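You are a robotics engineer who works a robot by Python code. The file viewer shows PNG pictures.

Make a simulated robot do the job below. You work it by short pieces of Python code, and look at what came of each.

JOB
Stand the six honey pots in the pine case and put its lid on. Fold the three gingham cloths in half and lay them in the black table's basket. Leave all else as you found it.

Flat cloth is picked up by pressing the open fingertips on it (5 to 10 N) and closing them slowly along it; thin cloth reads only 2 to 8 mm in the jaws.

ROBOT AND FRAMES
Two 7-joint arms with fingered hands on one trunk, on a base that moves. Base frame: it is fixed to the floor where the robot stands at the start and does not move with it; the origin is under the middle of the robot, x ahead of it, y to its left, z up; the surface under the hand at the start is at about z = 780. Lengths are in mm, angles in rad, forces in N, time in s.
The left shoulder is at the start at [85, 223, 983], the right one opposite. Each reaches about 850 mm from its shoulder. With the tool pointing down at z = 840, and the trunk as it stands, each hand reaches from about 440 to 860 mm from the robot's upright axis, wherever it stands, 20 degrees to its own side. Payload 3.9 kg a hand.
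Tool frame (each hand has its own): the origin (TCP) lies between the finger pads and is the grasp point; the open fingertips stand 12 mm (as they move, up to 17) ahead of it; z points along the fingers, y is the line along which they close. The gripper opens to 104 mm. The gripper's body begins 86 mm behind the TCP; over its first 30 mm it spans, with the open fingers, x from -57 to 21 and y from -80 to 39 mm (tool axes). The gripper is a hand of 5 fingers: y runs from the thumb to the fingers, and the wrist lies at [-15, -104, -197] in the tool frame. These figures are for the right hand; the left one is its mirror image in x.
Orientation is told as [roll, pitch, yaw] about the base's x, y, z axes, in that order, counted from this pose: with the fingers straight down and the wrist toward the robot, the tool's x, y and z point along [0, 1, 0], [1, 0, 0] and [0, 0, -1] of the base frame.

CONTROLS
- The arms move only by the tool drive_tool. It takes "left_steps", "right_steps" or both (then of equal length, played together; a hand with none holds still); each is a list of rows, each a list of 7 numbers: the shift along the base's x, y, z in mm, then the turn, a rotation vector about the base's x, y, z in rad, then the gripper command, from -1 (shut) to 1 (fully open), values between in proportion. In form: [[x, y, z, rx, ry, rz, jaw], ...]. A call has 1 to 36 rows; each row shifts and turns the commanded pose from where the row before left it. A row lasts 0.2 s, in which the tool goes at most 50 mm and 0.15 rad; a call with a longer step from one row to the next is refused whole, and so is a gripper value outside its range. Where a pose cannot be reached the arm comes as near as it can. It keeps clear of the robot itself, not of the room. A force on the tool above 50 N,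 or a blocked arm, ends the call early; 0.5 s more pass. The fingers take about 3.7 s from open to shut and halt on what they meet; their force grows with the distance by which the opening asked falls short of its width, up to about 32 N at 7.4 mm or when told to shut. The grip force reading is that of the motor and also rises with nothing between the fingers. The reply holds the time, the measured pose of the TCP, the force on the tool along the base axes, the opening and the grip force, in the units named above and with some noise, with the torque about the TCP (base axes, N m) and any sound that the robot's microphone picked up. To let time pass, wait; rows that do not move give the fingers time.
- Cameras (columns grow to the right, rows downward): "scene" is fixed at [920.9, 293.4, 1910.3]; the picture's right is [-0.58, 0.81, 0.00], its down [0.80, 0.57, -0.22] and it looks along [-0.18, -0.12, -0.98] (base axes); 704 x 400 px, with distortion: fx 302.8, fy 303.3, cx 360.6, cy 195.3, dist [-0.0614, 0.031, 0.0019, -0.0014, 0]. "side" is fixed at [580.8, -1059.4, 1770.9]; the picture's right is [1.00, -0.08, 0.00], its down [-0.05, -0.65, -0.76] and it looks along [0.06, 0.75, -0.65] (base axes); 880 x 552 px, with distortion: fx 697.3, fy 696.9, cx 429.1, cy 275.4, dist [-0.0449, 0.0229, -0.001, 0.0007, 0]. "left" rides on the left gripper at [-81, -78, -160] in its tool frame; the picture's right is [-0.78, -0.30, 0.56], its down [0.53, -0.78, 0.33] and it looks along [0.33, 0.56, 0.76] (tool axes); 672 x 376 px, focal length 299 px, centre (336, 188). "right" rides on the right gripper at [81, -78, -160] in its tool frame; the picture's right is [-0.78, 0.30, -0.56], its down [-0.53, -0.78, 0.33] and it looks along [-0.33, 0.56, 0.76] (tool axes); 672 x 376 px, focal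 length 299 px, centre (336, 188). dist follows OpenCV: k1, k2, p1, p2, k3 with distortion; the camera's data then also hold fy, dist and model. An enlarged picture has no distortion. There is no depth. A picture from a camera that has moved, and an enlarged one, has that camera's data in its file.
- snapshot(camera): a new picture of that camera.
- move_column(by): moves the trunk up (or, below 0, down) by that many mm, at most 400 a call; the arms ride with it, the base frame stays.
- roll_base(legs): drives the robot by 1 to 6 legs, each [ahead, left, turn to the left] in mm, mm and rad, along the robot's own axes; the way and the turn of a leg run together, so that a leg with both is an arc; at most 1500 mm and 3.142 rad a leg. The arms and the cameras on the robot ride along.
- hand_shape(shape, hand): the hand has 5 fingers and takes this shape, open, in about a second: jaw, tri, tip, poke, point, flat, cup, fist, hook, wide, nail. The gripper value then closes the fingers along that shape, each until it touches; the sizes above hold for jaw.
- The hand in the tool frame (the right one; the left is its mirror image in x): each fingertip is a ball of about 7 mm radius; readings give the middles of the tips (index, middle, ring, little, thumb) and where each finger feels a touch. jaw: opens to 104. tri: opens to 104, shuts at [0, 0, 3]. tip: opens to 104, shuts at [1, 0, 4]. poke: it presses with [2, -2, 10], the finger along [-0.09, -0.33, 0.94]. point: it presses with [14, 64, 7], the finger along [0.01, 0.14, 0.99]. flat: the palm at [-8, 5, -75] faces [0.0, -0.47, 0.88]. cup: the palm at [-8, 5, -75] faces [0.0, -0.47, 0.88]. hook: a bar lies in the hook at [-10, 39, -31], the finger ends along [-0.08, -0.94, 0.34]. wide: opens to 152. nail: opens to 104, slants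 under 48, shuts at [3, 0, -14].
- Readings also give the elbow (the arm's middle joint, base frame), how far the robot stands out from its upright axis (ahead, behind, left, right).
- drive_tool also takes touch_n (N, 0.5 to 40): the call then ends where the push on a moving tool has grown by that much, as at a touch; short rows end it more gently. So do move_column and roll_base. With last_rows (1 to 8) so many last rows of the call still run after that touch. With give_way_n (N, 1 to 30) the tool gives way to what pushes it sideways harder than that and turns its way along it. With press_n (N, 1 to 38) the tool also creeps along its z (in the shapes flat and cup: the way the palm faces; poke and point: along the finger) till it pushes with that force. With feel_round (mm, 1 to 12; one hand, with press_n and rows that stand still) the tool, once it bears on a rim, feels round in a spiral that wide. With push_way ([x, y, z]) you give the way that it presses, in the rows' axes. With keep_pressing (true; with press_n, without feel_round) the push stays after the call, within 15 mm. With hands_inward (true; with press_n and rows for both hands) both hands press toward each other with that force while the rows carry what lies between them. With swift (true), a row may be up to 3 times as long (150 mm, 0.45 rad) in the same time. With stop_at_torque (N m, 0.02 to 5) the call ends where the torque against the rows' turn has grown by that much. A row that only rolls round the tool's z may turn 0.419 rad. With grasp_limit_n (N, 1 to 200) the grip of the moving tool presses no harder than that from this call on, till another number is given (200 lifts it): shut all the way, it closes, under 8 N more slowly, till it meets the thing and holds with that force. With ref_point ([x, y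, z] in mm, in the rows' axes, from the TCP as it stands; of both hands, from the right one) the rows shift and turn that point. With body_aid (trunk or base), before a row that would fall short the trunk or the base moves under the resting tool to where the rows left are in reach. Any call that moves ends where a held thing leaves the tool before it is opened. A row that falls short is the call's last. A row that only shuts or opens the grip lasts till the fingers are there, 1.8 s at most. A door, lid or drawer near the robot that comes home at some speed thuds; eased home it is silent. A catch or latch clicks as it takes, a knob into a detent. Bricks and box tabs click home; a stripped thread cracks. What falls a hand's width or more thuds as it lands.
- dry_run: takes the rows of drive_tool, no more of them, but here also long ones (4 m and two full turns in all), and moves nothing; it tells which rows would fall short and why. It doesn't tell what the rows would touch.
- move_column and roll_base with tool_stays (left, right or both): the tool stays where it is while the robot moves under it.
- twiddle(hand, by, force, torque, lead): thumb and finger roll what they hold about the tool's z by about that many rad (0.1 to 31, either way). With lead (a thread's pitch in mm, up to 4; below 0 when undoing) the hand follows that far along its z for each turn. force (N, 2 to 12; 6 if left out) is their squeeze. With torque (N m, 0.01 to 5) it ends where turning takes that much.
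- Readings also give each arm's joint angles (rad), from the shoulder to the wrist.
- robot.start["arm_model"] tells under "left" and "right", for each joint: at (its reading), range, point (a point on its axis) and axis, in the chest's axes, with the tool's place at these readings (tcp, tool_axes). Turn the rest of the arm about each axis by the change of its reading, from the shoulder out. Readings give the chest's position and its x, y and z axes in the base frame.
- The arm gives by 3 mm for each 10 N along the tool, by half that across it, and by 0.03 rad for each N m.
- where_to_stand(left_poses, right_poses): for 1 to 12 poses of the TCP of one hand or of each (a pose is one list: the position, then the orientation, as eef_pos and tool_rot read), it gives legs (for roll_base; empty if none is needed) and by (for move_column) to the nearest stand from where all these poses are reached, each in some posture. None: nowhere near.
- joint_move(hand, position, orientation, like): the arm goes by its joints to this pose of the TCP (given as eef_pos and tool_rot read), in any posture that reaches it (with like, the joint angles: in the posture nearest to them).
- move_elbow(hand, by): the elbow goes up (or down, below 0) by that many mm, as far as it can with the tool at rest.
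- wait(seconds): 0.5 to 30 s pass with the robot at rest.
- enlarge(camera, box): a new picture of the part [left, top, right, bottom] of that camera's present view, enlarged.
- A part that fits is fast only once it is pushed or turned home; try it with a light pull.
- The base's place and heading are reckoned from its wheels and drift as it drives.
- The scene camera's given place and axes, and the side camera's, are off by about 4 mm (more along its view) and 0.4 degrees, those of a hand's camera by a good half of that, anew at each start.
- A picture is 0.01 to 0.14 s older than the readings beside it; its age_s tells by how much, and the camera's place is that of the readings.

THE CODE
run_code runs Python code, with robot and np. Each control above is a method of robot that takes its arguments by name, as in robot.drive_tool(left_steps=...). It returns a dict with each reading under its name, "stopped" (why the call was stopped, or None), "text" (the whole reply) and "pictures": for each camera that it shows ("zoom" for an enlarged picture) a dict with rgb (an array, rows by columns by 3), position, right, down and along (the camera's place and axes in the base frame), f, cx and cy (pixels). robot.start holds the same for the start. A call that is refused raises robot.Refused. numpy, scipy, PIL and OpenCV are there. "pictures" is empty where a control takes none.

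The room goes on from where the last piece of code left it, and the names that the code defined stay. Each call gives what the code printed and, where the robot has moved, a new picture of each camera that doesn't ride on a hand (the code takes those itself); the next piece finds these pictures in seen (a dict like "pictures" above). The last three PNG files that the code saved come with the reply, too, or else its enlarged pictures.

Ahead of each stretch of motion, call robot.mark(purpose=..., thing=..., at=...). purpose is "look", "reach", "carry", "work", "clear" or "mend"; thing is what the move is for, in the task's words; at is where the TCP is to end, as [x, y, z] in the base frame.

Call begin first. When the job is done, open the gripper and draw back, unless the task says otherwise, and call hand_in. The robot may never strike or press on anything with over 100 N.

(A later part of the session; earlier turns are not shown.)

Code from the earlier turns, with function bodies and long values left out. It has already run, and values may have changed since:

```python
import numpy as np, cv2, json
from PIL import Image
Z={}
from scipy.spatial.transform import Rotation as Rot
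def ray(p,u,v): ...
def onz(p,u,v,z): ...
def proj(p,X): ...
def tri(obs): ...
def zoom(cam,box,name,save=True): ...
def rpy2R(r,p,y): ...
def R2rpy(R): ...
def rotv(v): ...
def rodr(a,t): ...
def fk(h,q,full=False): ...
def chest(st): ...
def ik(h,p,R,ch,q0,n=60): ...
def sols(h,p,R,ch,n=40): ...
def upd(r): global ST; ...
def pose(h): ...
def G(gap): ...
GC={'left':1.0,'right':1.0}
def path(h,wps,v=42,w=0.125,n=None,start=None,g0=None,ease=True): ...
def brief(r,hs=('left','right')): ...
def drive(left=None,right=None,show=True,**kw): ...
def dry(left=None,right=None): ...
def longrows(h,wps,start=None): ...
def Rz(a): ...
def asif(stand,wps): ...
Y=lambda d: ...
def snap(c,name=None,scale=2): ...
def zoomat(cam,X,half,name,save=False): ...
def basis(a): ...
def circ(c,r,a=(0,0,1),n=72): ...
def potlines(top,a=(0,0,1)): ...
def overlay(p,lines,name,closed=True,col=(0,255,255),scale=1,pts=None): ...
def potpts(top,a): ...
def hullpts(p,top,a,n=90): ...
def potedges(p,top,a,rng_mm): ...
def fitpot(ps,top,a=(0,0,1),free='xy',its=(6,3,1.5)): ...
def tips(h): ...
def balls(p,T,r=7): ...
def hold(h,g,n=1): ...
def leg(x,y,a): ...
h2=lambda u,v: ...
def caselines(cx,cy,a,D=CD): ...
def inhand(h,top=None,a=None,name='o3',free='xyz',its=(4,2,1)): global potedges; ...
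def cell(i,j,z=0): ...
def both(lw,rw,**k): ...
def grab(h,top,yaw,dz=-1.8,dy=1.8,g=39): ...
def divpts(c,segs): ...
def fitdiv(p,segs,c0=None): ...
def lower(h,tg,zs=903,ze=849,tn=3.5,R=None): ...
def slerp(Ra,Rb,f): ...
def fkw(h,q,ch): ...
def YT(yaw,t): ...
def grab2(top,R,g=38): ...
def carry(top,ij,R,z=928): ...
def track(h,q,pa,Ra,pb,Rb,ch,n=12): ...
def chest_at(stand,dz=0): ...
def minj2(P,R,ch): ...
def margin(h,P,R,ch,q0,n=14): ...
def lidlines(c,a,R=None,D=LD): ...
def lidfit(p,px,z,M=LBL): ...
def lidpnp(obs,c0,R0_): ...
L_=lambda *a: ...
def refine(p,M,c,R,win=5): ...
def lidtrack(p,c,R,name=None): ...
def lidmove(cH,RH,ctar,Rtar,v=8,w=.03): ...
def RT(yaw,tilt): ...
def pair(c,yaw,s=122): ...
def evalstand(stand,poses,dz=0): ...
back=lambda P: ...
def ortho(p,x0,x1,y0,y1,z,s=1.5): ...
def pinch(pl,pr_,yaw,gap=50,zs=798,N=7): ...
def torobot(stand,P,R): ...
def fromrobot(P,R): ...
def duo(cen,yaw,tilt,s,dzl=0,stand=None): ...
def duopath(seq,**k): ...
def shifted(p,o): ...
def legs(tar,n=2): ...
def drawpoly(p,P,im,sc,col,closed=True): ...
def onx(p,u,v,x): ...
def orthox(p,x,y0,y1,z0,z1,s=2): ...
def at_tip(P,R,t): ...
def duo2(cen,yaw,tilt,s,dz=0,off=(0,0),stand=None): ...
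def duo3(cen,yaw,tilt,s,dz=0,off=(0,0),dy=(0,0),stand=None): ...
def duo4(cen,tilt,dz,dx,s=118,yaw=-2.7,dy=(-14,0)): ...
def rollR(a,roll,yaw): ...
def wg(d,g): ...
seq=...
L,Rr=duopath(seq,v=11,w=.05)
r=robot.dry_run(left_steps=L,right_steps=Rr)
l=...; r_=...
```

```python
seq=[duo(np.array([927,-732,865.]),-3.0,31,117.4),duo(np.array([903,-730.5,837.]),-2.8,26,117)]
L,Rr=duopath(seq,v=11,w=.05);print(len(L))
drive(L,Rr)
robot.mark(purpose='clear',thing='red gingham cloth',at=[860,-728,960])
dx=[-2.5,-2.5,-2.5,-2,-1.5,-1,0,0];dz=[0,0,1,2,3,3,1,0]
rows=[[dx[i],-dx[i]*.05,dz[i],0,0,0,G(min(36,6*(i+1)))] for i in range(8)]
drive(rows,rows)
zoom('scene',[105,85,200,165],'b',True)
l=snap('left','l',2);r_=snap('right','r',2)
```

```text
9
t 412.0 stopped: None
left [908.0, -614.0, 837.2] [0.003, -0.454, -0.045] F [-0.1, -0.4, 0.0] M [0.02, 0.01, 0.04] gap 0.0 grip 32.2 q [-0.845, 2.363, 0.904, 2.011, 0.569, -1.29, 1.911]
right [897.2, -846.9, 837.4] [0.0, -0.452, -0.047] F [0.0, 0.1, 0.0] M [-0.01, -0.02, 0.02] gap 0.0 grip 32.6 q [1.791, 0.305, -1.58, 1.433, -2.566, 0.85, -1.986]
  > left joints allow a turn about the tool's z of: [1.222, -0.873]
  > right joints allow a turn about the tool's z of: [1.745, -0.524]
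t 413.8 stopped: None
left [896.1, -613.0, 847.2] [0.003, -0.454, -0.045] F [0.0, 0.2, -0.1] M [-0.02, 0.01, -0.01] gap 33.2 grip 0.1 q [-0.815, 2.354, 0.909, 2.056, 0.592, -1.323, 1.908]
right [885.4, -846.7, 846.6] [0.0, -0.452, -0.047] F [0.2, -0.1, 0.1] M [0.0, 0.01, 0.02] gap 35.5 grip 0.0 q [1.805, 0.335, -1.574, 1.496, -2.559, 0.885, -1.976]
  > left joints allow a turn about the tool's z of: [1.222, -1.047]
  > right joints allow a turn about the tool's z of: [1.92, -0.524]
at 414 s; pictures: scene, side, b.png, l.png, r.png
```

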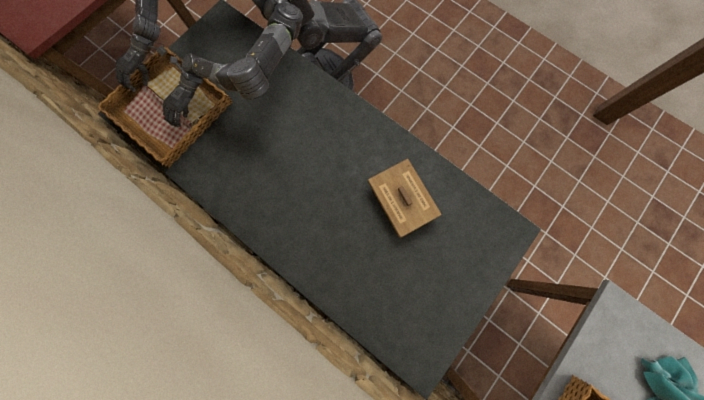

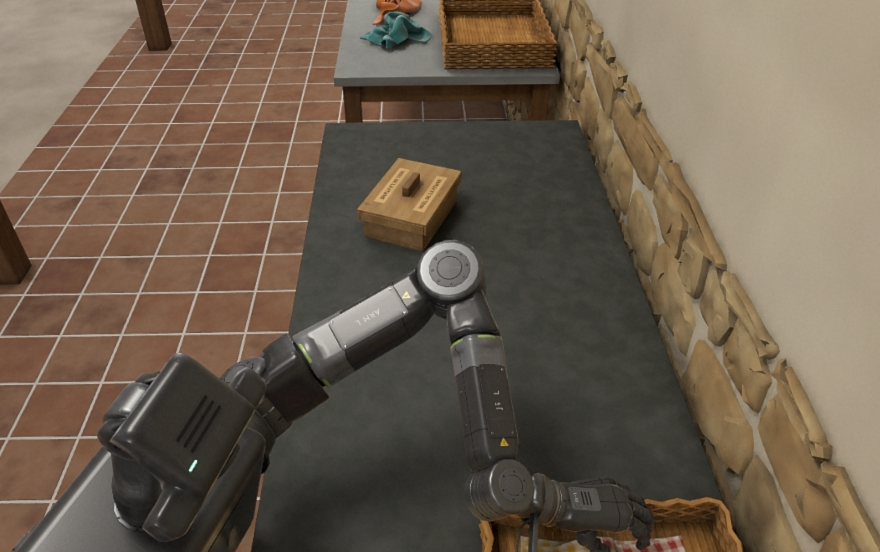

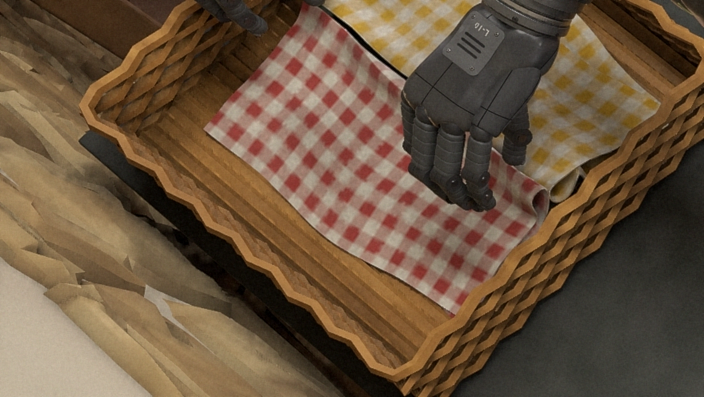

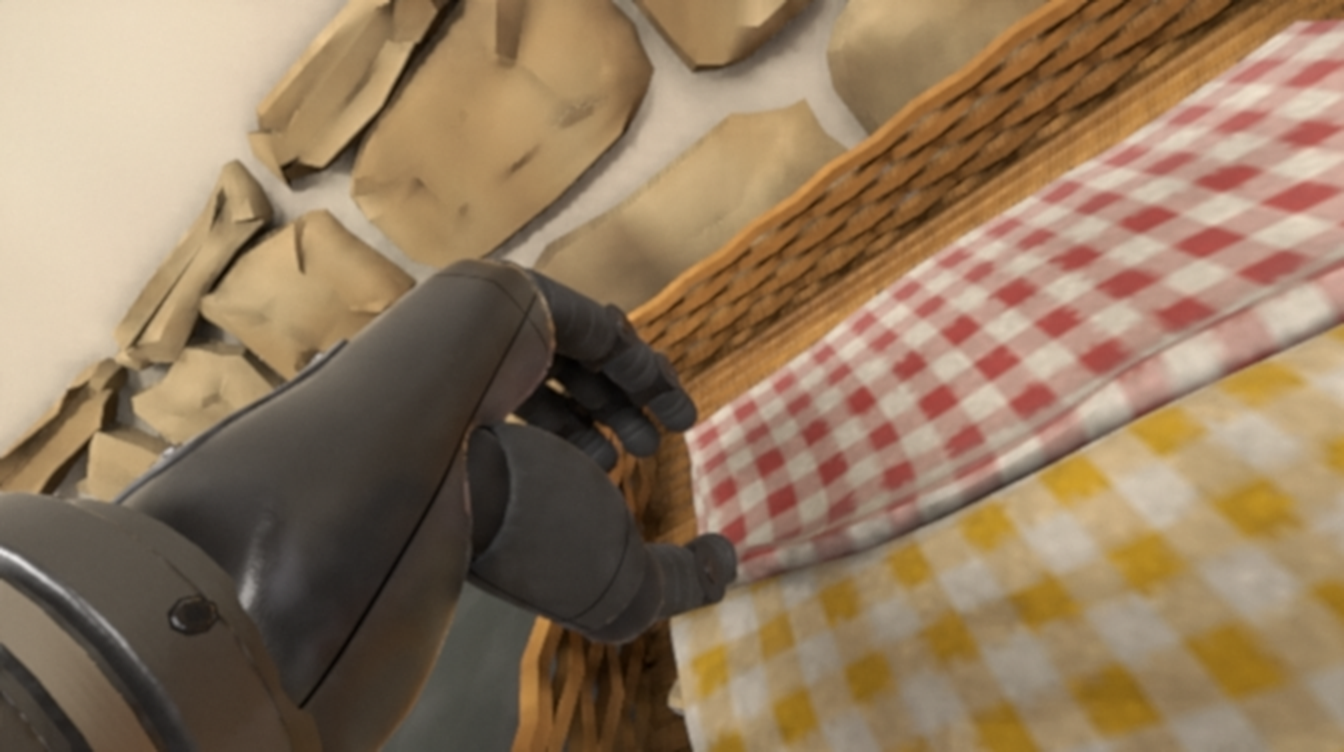

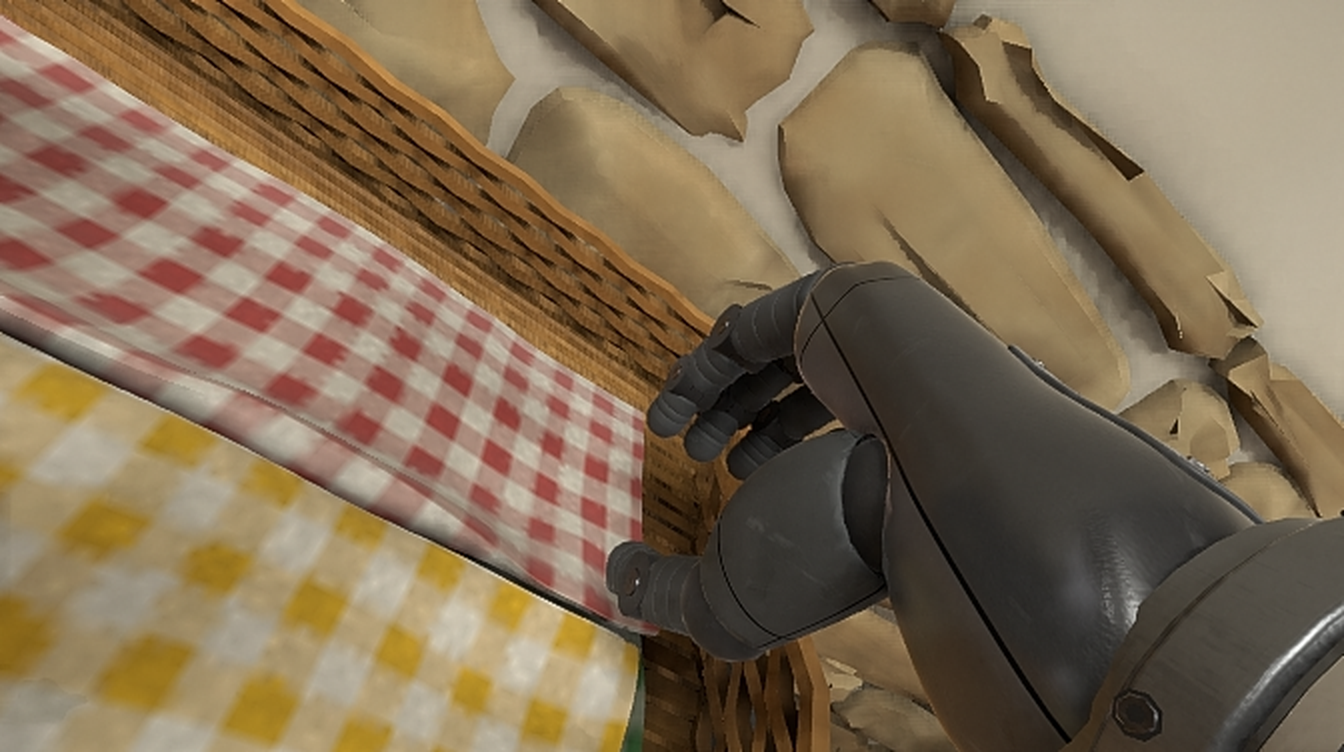

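```python
robot.mark(purpose='clear',thing='red gingham cloth',at=[800,-724,990])
seq=[wg(duo(np.array([886,-729.5,880.]),-2.8,24,117.3),G(40)),wg(duo(np.array([850,-727,950.]),-2.8,14,119),G(52)),wg(duo(np.array([805,-724,990.]),-2.8,2,121),G(62))]
L,Rr=duopath(seq,v=26,w=.08);print(len(L))
r=robot.dry_run(left_steps=L,right_steps=Rr);print(r['text'][:100])
drive(L,Rr)
l=snap('left','l',2);r_=snap('right','r',2)
a=ortho(l,700,1070,-930,-520,797,s=1.8);b=ortho(r_,700,1070,-930,-520,797,s=1.8)
Image.fromarray(np.hstack([a,b])).save('o.png')
```

```text
9
every row is in reach
left fingertips at the last pose, as now bent (base frame): [[835.0, -611.0, 9
t 416.1 stopped: None
left [811.1, -603.7, 989.9] [0.002, -0.037, -0.054] F [0.4, -0.1, 0.1] M [0.01, 0.08, 0.02] gap 63.2 grip 0.1 q [-0.456, 2.332, 1.136, 1.934, 1.492, -1.456, 1.396]
right [798.8, -844.5, 990.1] [0.0, -0.031, -0.056] F [0.3, -0.2, 0.1] M [0.03, 0.03, 0.03] gap 60.2 grip 0.0 q [2.155, 0.312, -1.431, 1.393, -1.772, 1.354, -2.379]
  > left joints allow a turn about the tool's z of: [2.618, -0.698]
  > right joints allow a turn about the tool's z of: [1.571, -0.349]
at 416 s; pictures: scene, side, l.png, r.png, o.png
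```

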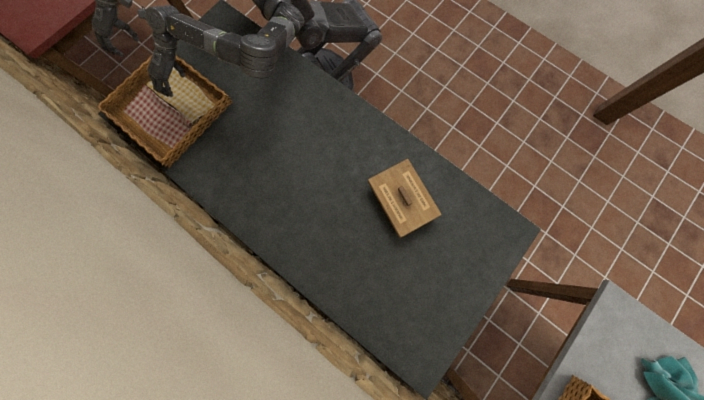

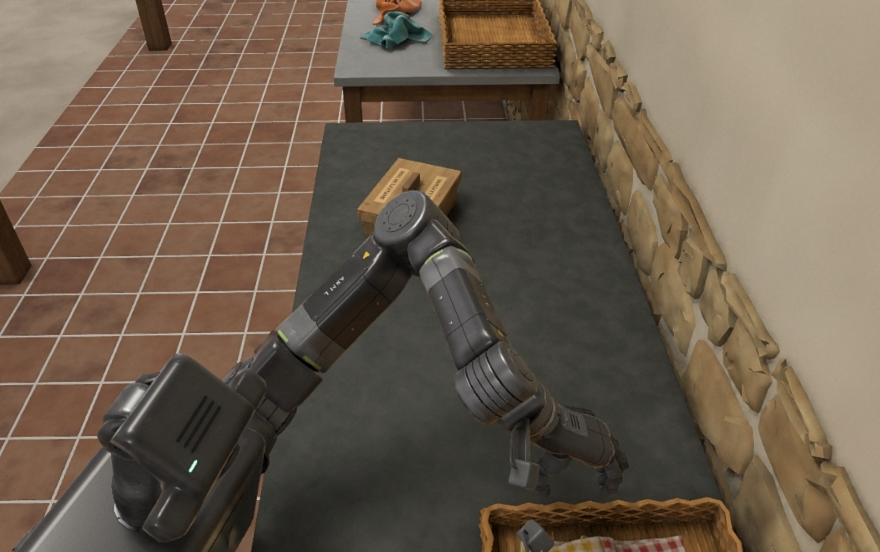

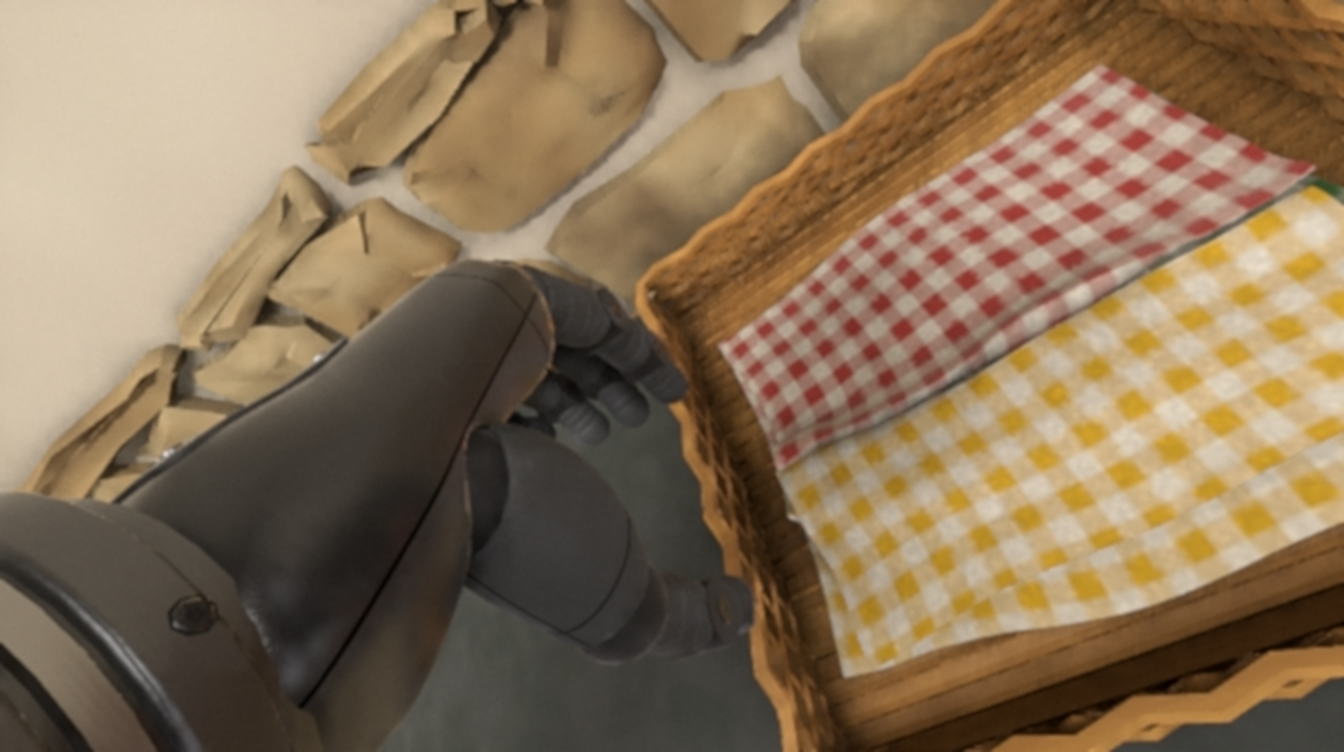

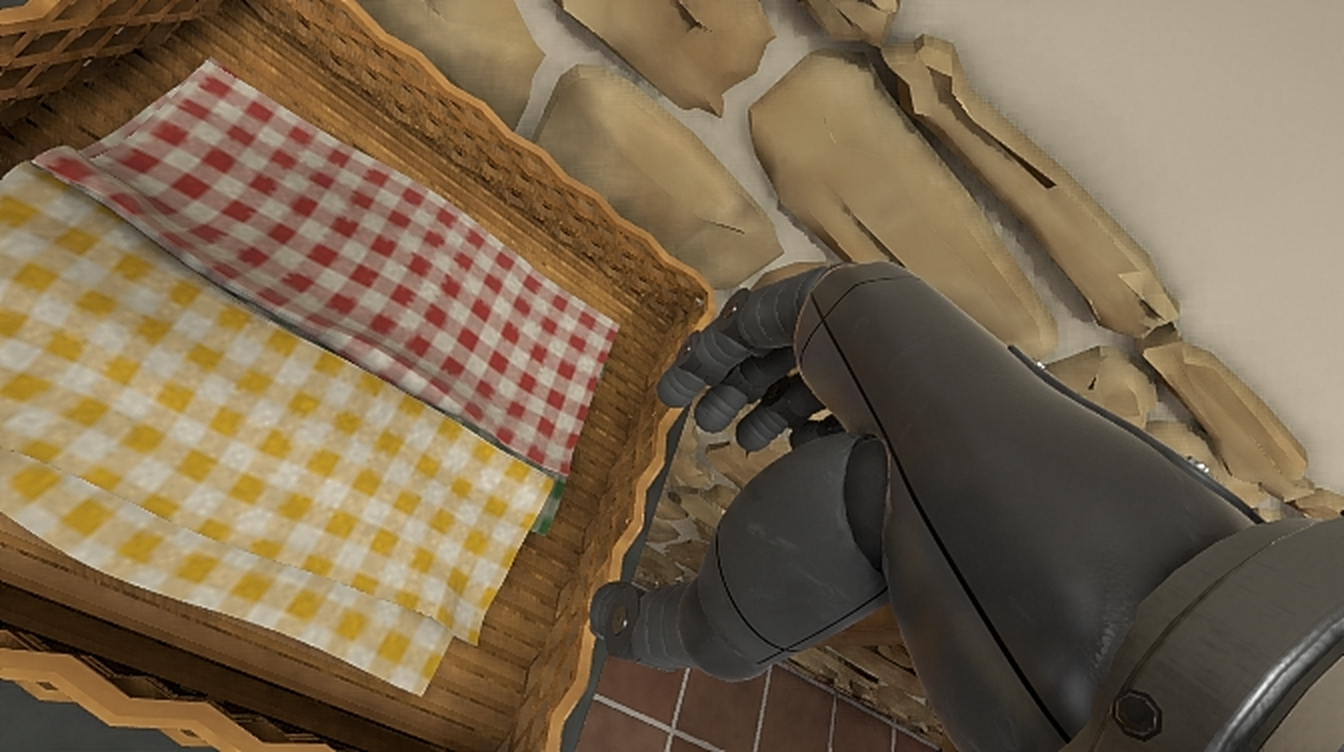

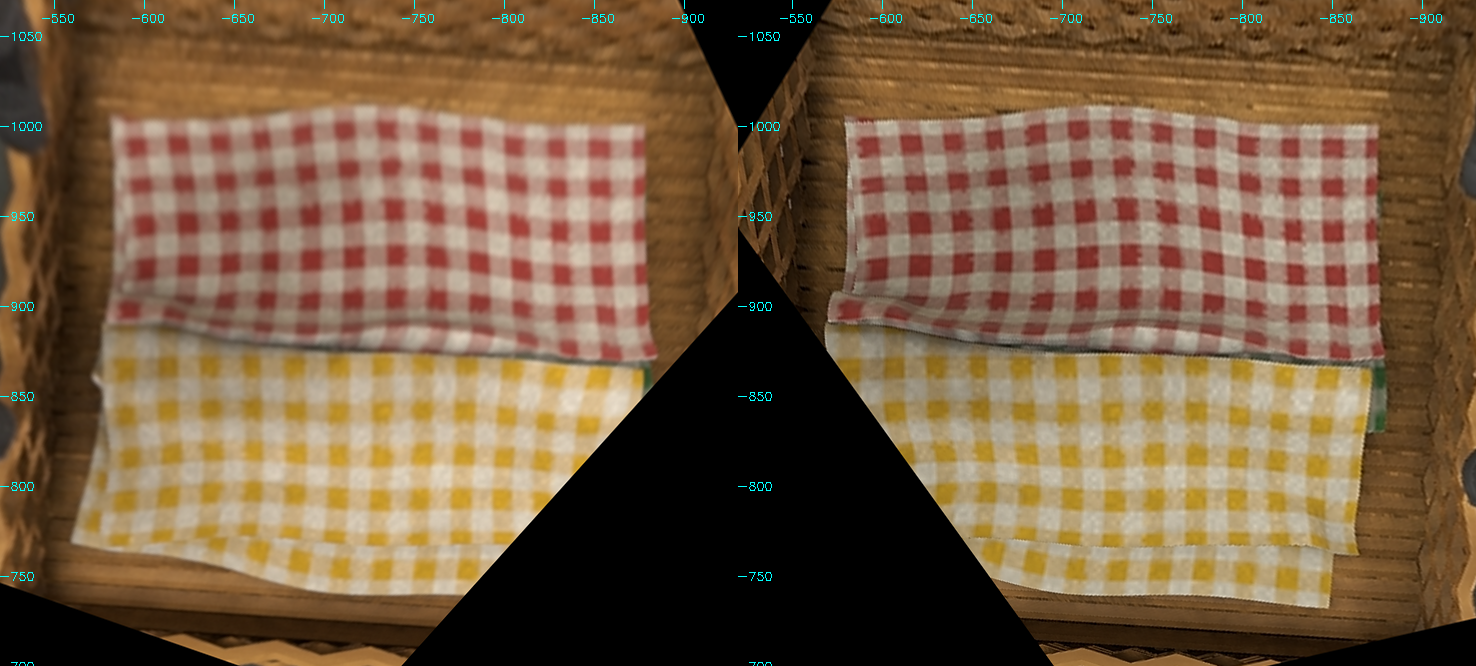

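```python
zoom('right',[170,255,310,376],'c',True)
Image.fromarray(ortho(Z['c'],690,850,-930,-780,791,s=5)).save('o.png')
zoom('scene',[140,105,200,150],'d',True)
```

```text
at 416 s; pictures: c.png, o.png, d.png
```

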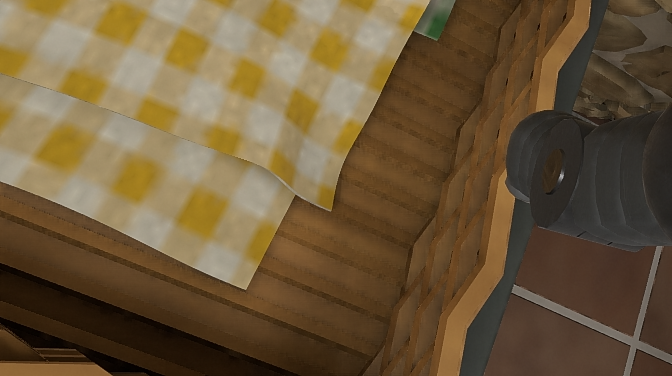

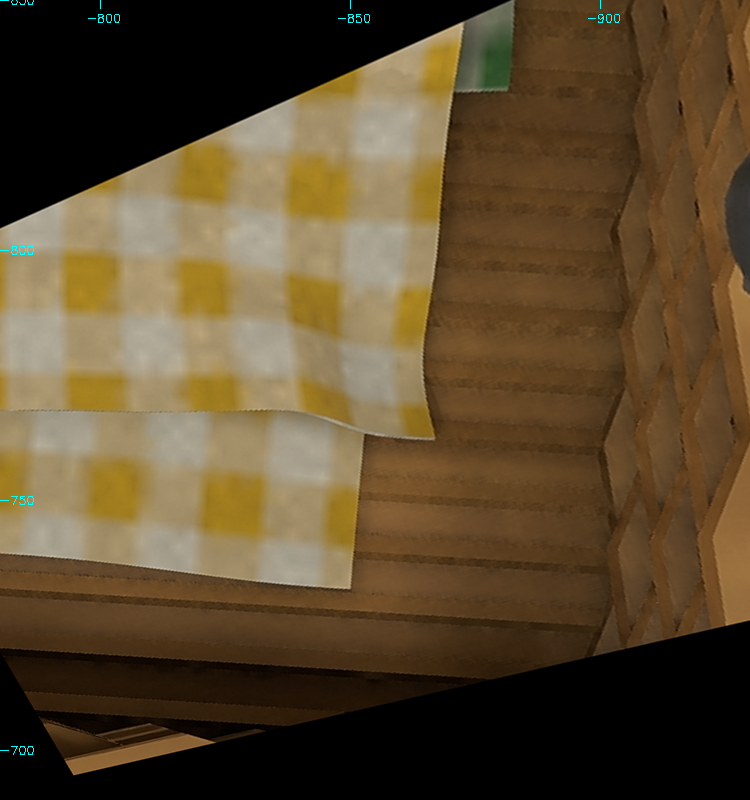

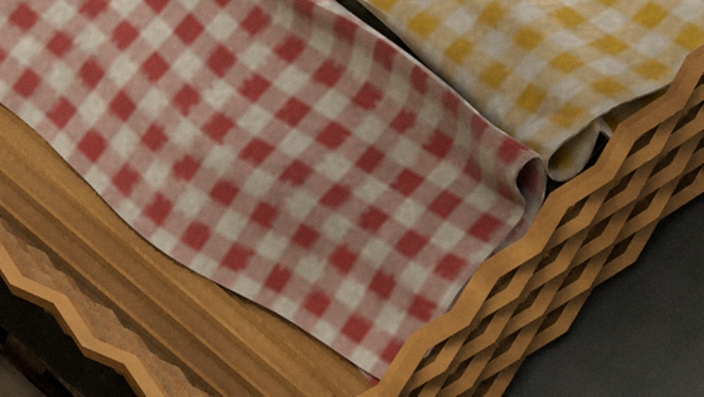

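```python
robot.mark(purpose='reach',thing='yellow gingham cloth',at=[774,-861,795])
r=upd(robot.hand_shape(shape='poke',hand='right'));GC['right']=1.0
brief(r,['right']);print(r['right_fingertips'])
snap('right','r',2)
zoom('scene',[80,0,170,70],'d',True)
```

```text
t 417.7 stopped: None
right [798.8, -844.6, 990.3] [0.0, -0.033, -0.056] F [0.0, -0.1, 0.2] M [0.01, 0.0, 0.02] gap 0.0 grip 0.1 q [2.155, 0.312, -1.431, 1.395, -1.773, 1.354, -2.377]
[[1.4, 5.0, 3.5], [-8.9, -3.7, -41.7], [-25.2, -6.7, -52.4], [-38.4, -8.6, -55.3], [10.8, 0.2, -38.7]]
at 418 s; pictures: scene, side, r.png, d.png
```

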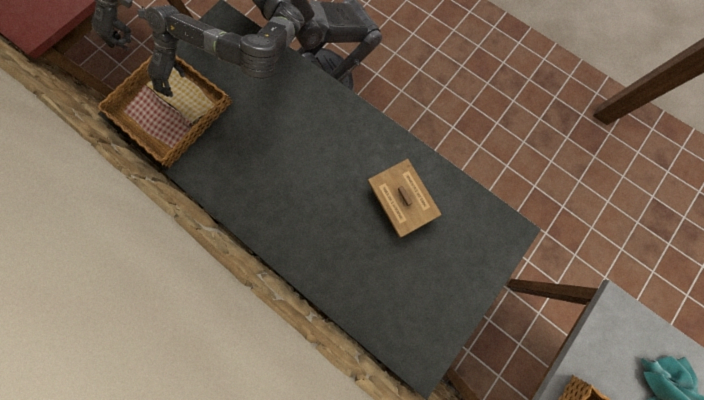

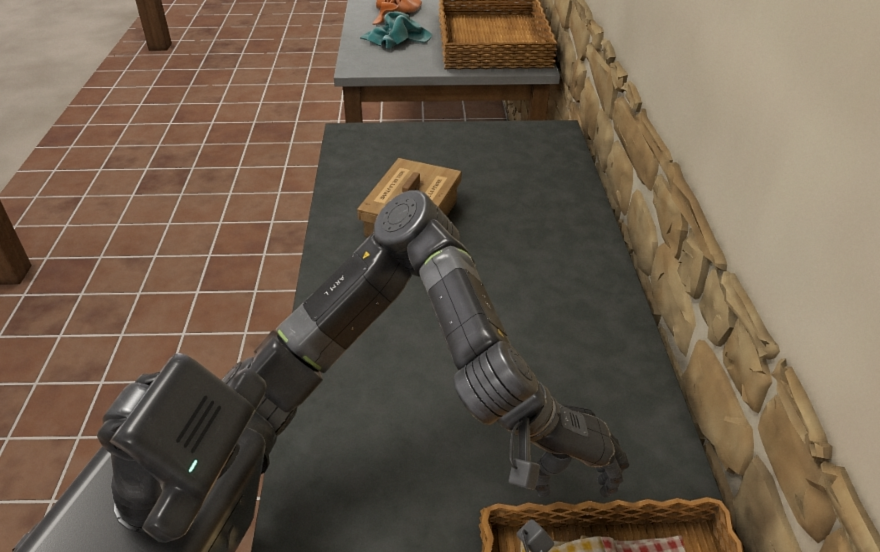

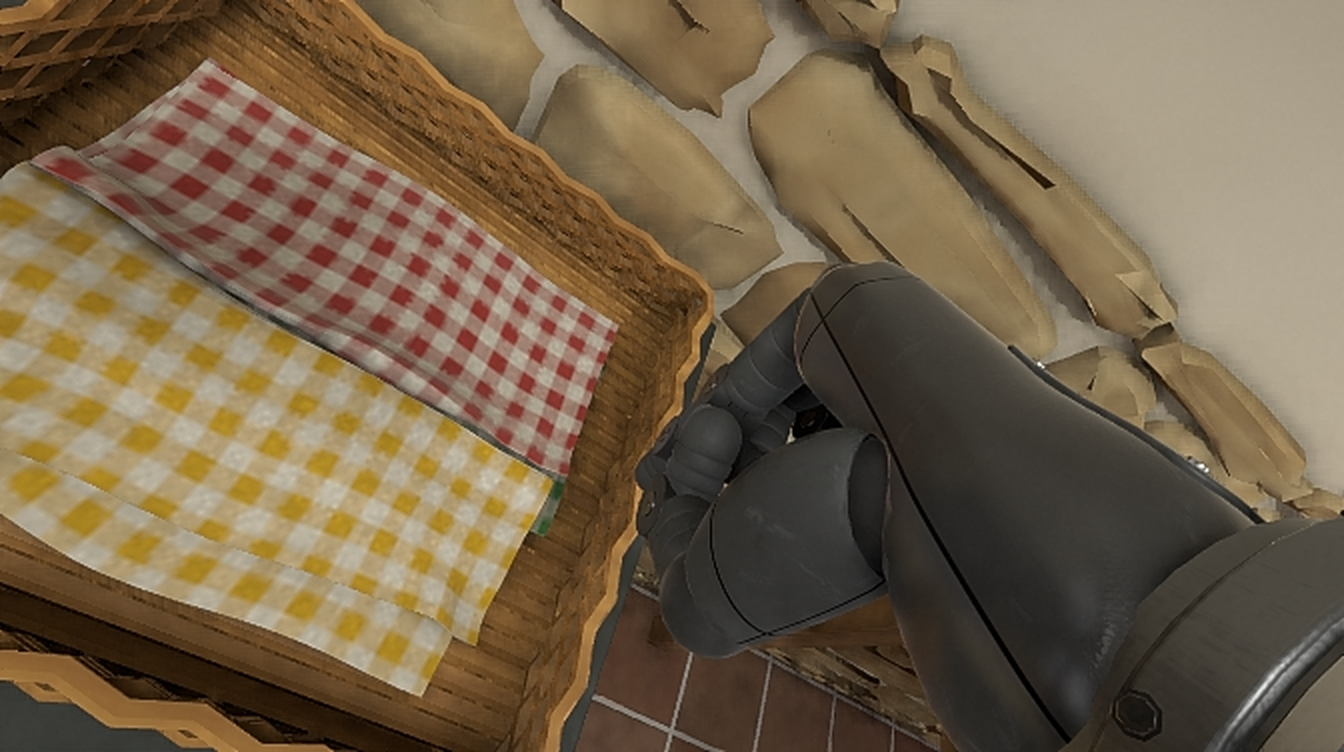

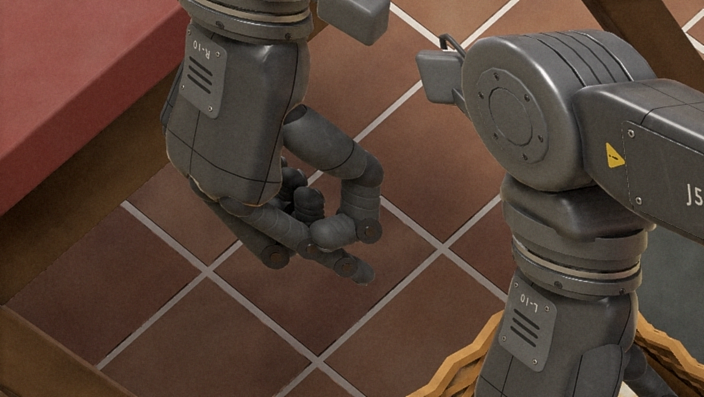

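```python
r_=Z['r']
print('near rim',[onz(r_,u/2,v/2,833).round() for u,v in [(45,652),(120,690),(230,715),(330,742)]])
print('right rim',[onz(r_,u/2,v/2,833).round() for u,v in [(525,742),(552,705),(578,640),(598,565),(632,500)]])
P,R=pose('right')
off=np.array([7,-12,0.])
pd=dict(Z['d']);pd['position']=np.array(pd['position'])+off
for nm,a,b in [('thumbIP',(370,232),(645,517)),('thumb tip',(327,235),(705,440)),('index tip',(362,272),(655,470))]:
    X,e=tri([(pd,*a),(r_,b[0]/2,b[1]/2)]);print(nm,(R.T@(X-P)).round(),e)
Rp=Rot.from_rotvec([np.radians(-18),0,0]).as_matrix()@RT(-4,-6)
tip=np.array([2,2,3.5])
def tcp(x,y,z): return np.array([x,y,z])-Rp@tip
rows=path('right',[(tcp(788,-855,880),Rp,1),(tcp(785,-861.5,815),Rp,1),(tcp(785,-861.5,797),Rp,1),(tcp(760,-860,797),Rp,1)],v=28)
print(robot.dry_run(right_steps=rows)['text'])
```

```text
near rim [array([ 710., -710.,  833.]), array([ 706., -736.,  833.]), array([ 707., -773.,  833.]), array([ 707., -812.,  833.])]
right rim [array([ 726., -894.,  833.]), array([ 744., -902.,  833.]), array([ 777., -905.,  833.]), array([ 817., -903.,  833.]), array([ 862., -912.,  833.])]
thumbIP [  7. -14. -12.] [1.4, 1.4]
thumb tip [  6.   7. -28.] [0.3, 0.3]
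index tip [2. 8. 7.] [0.3, 0.3]
every row is in reach
right fingertips at the last pose, as now bent (base frame): [[763.0, -860.0, 797.0], [758.0, -856.0, 844.0], [755.0, -868.0, 859.0], [753.0, -880.0, 866.0], [763.0, -839.0, 835.0]]
at 418 s; pictures: scene, side
```

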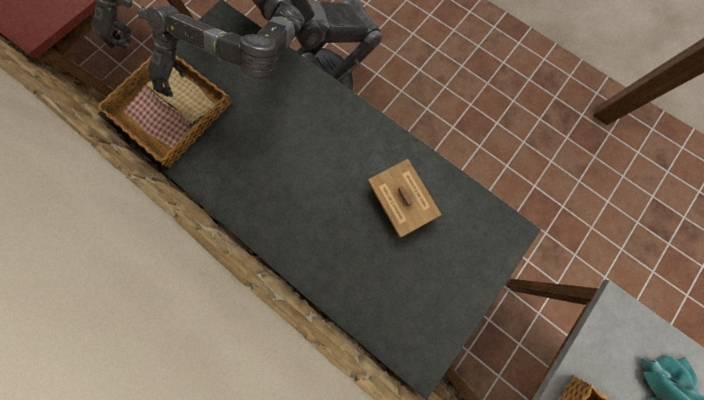

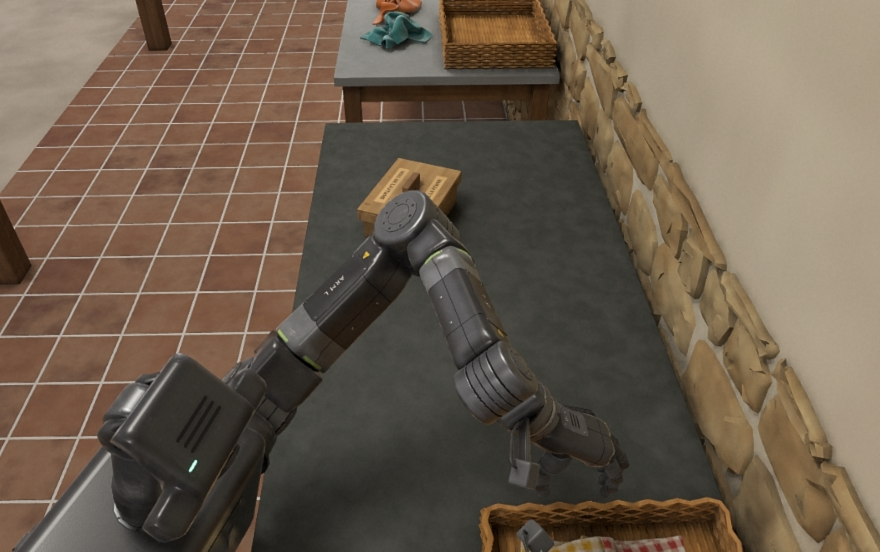

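```python
tip=np.array([1.6,4.5,3.5])
rows=path('right',[(tcp(789,-855,880),Rp,1),(tcp(784,-861.5,806),Rp,1)],v=28)
r=drive(right=rows);print(r['right_fingertips'])
P,R=pose('right');print('tip',P+R@np.array(r['right_fingertips'][0]))
snap('right','r',2)
zoom('right',[250,185,390,305],'c',True)
Image.fromarray(ortho(Z['c'],715,850,-920,-790,791,s=5)).save('o.png')
```

```text
t 420.0 stopped: None
right [779.6, -861.8, 810.6] [-0.316, 0.077, -0.094] F [-0.1, 0.1, 0.2] M [-0.01, -0.02, 0.0] gap 0.0 grip 0.0 q [1.991, 0.251, -1.723, 1.539, -2.056, 1.367, -2.21]
  > right joints allow a turn about the tool's z of: [1.745, -0.524]
[[2.4, 0.2, 3.1], [-8.6, -3.1, -46.6], [-24.6, -6.9, -54.8], [-37.1, -8.3, -61.5], [6.3, -3.1, -41.1]]
tip [ 779.64 -860.48  806.9 ]
at 420 s; pictures: scene, side, r.png, c.png, o.png
```

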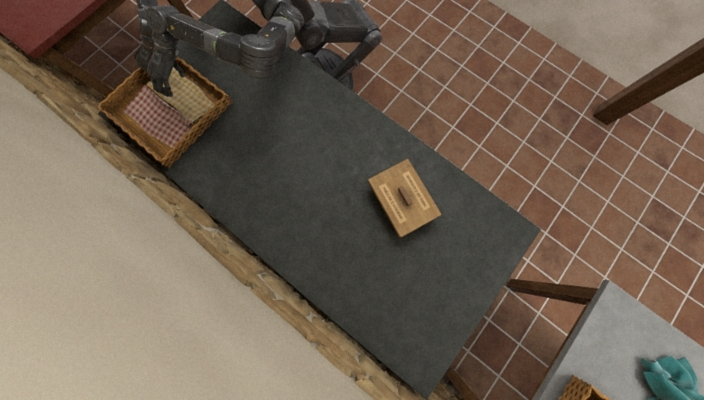

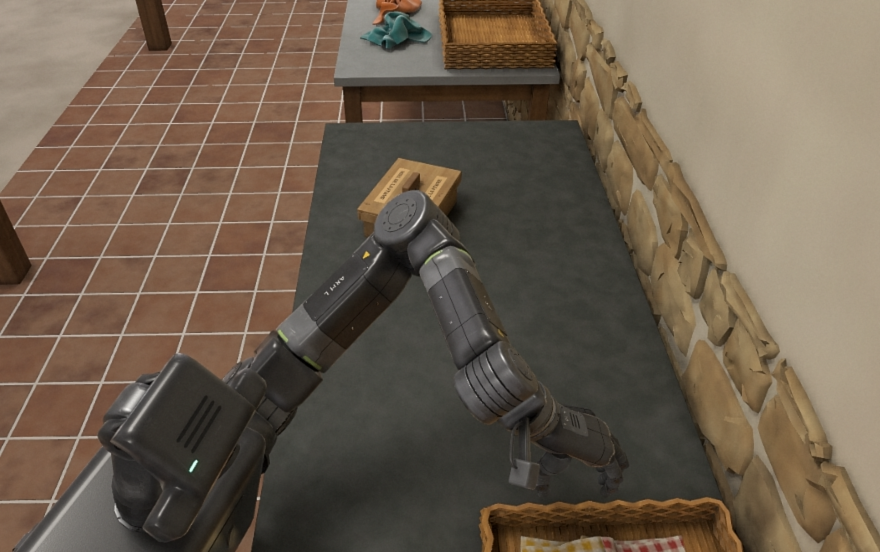

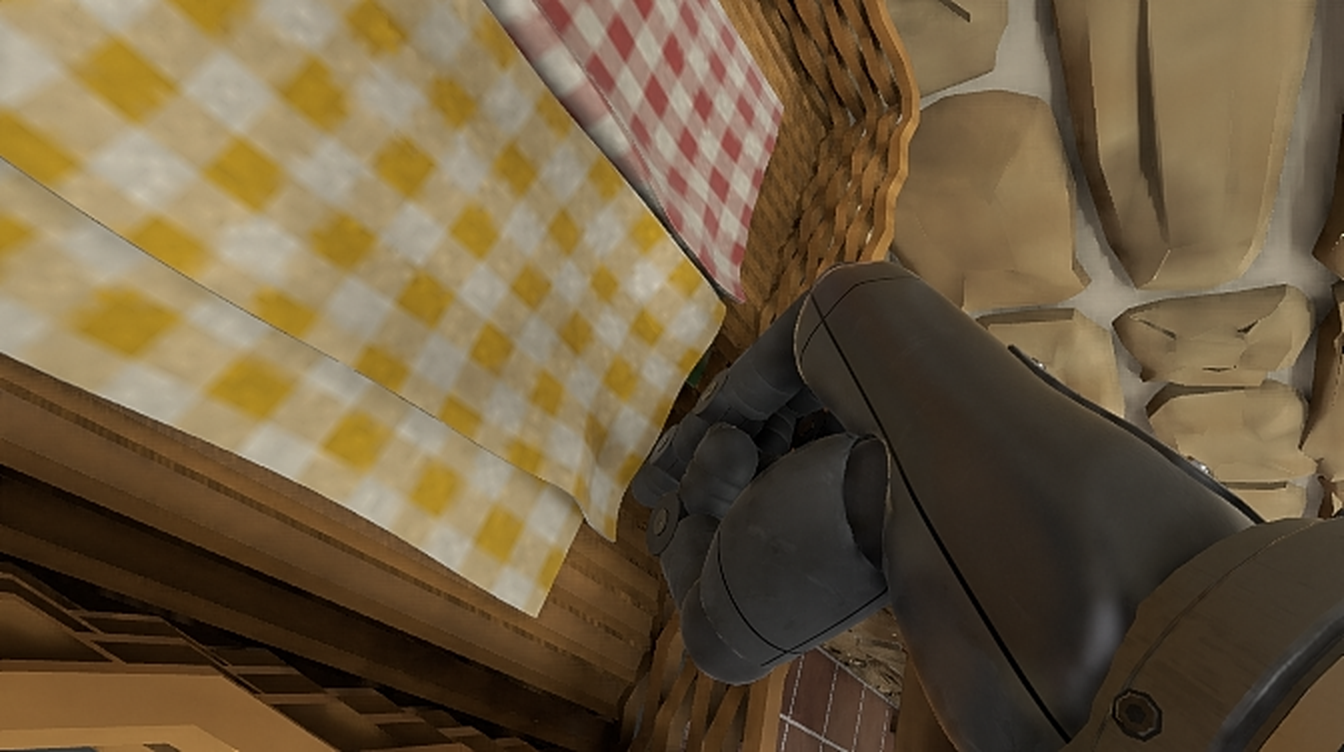

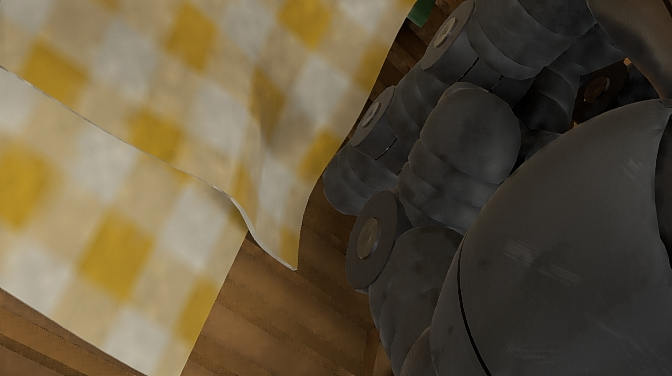

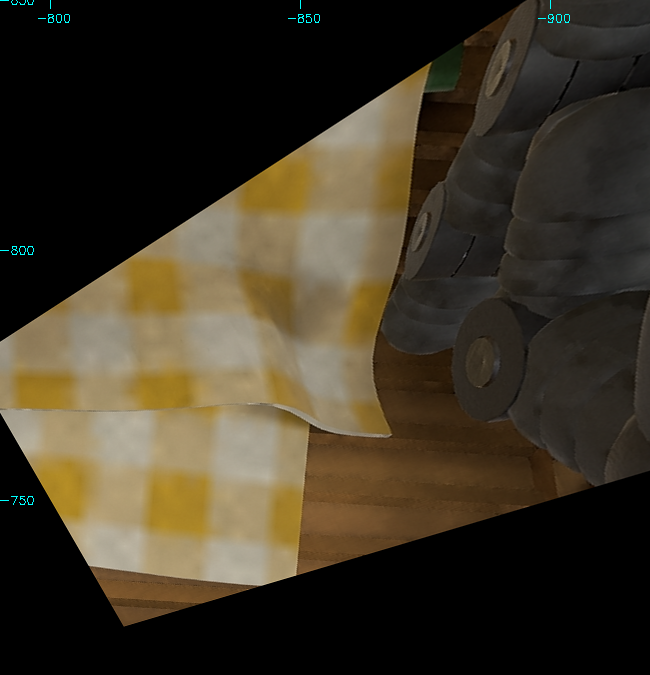

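```python
robot.mark(purpose='work',thing='yellow gingham cloth',at=[755,-861,800])
rows=[[0.5,0,-4,0,0,0,1],[0.3,0,-3,0,0,0,1]]+hold('',1,6)
r=drive(right=rows,press_n=3,push_way=[0,0,-1])
rows=[[-2.5,0.12,0,0,0,0,1]]*6
r=drive(right=rows,press_n=3,push_way=[0,0,-1])
r_=snap('right','r',2);l=snap('left','l',2)
a=ortho(l,700,920,-930,-520,793,s=1.8);b=ortho(r_,700,920,-930,-520,793,s=1.8)
Image.fromarray(np.hstack([a,b])).save('o.png')
```

```text
t 422.0 stopped: None
right [780.9, -861.6, 798.2] [-0.314, 0.075, -0.093] F [1.0, -0.8, 3.8] M [0.03, -0.01, 0.01] gap 0.0 grip 0.1 q [1.97, 0.248, -1.737, 1.536, -2.079, 1.349, -2.197]
  > left_mean force: [0.37, -0.12, -0.01]
  > right_mean force: [0.15, -0.3, 1.92]
  > right_touch: [[4.6, 3.4, 11.0], -, -, -, -]
  > right joints allow a turn about the tool's z of: [1.745, -0.524]
t 423.7 stopped: None
right [765.5, -860.9, 796.9] [-0.314, 0.077, -0.094] F [0.1, 0.1, 0.4] M [0.0, -0.01, 0.01] gap 0.0 grip 0.3 q [1.976, 0.278, -1.74, 1.609, -2.084, 1.37, -2.159]
  > right joints allow a turn about the tool's z of: [1.745, -0.524]
at 424 s; pictures: scene, side, r.png, l.png, o.png
```

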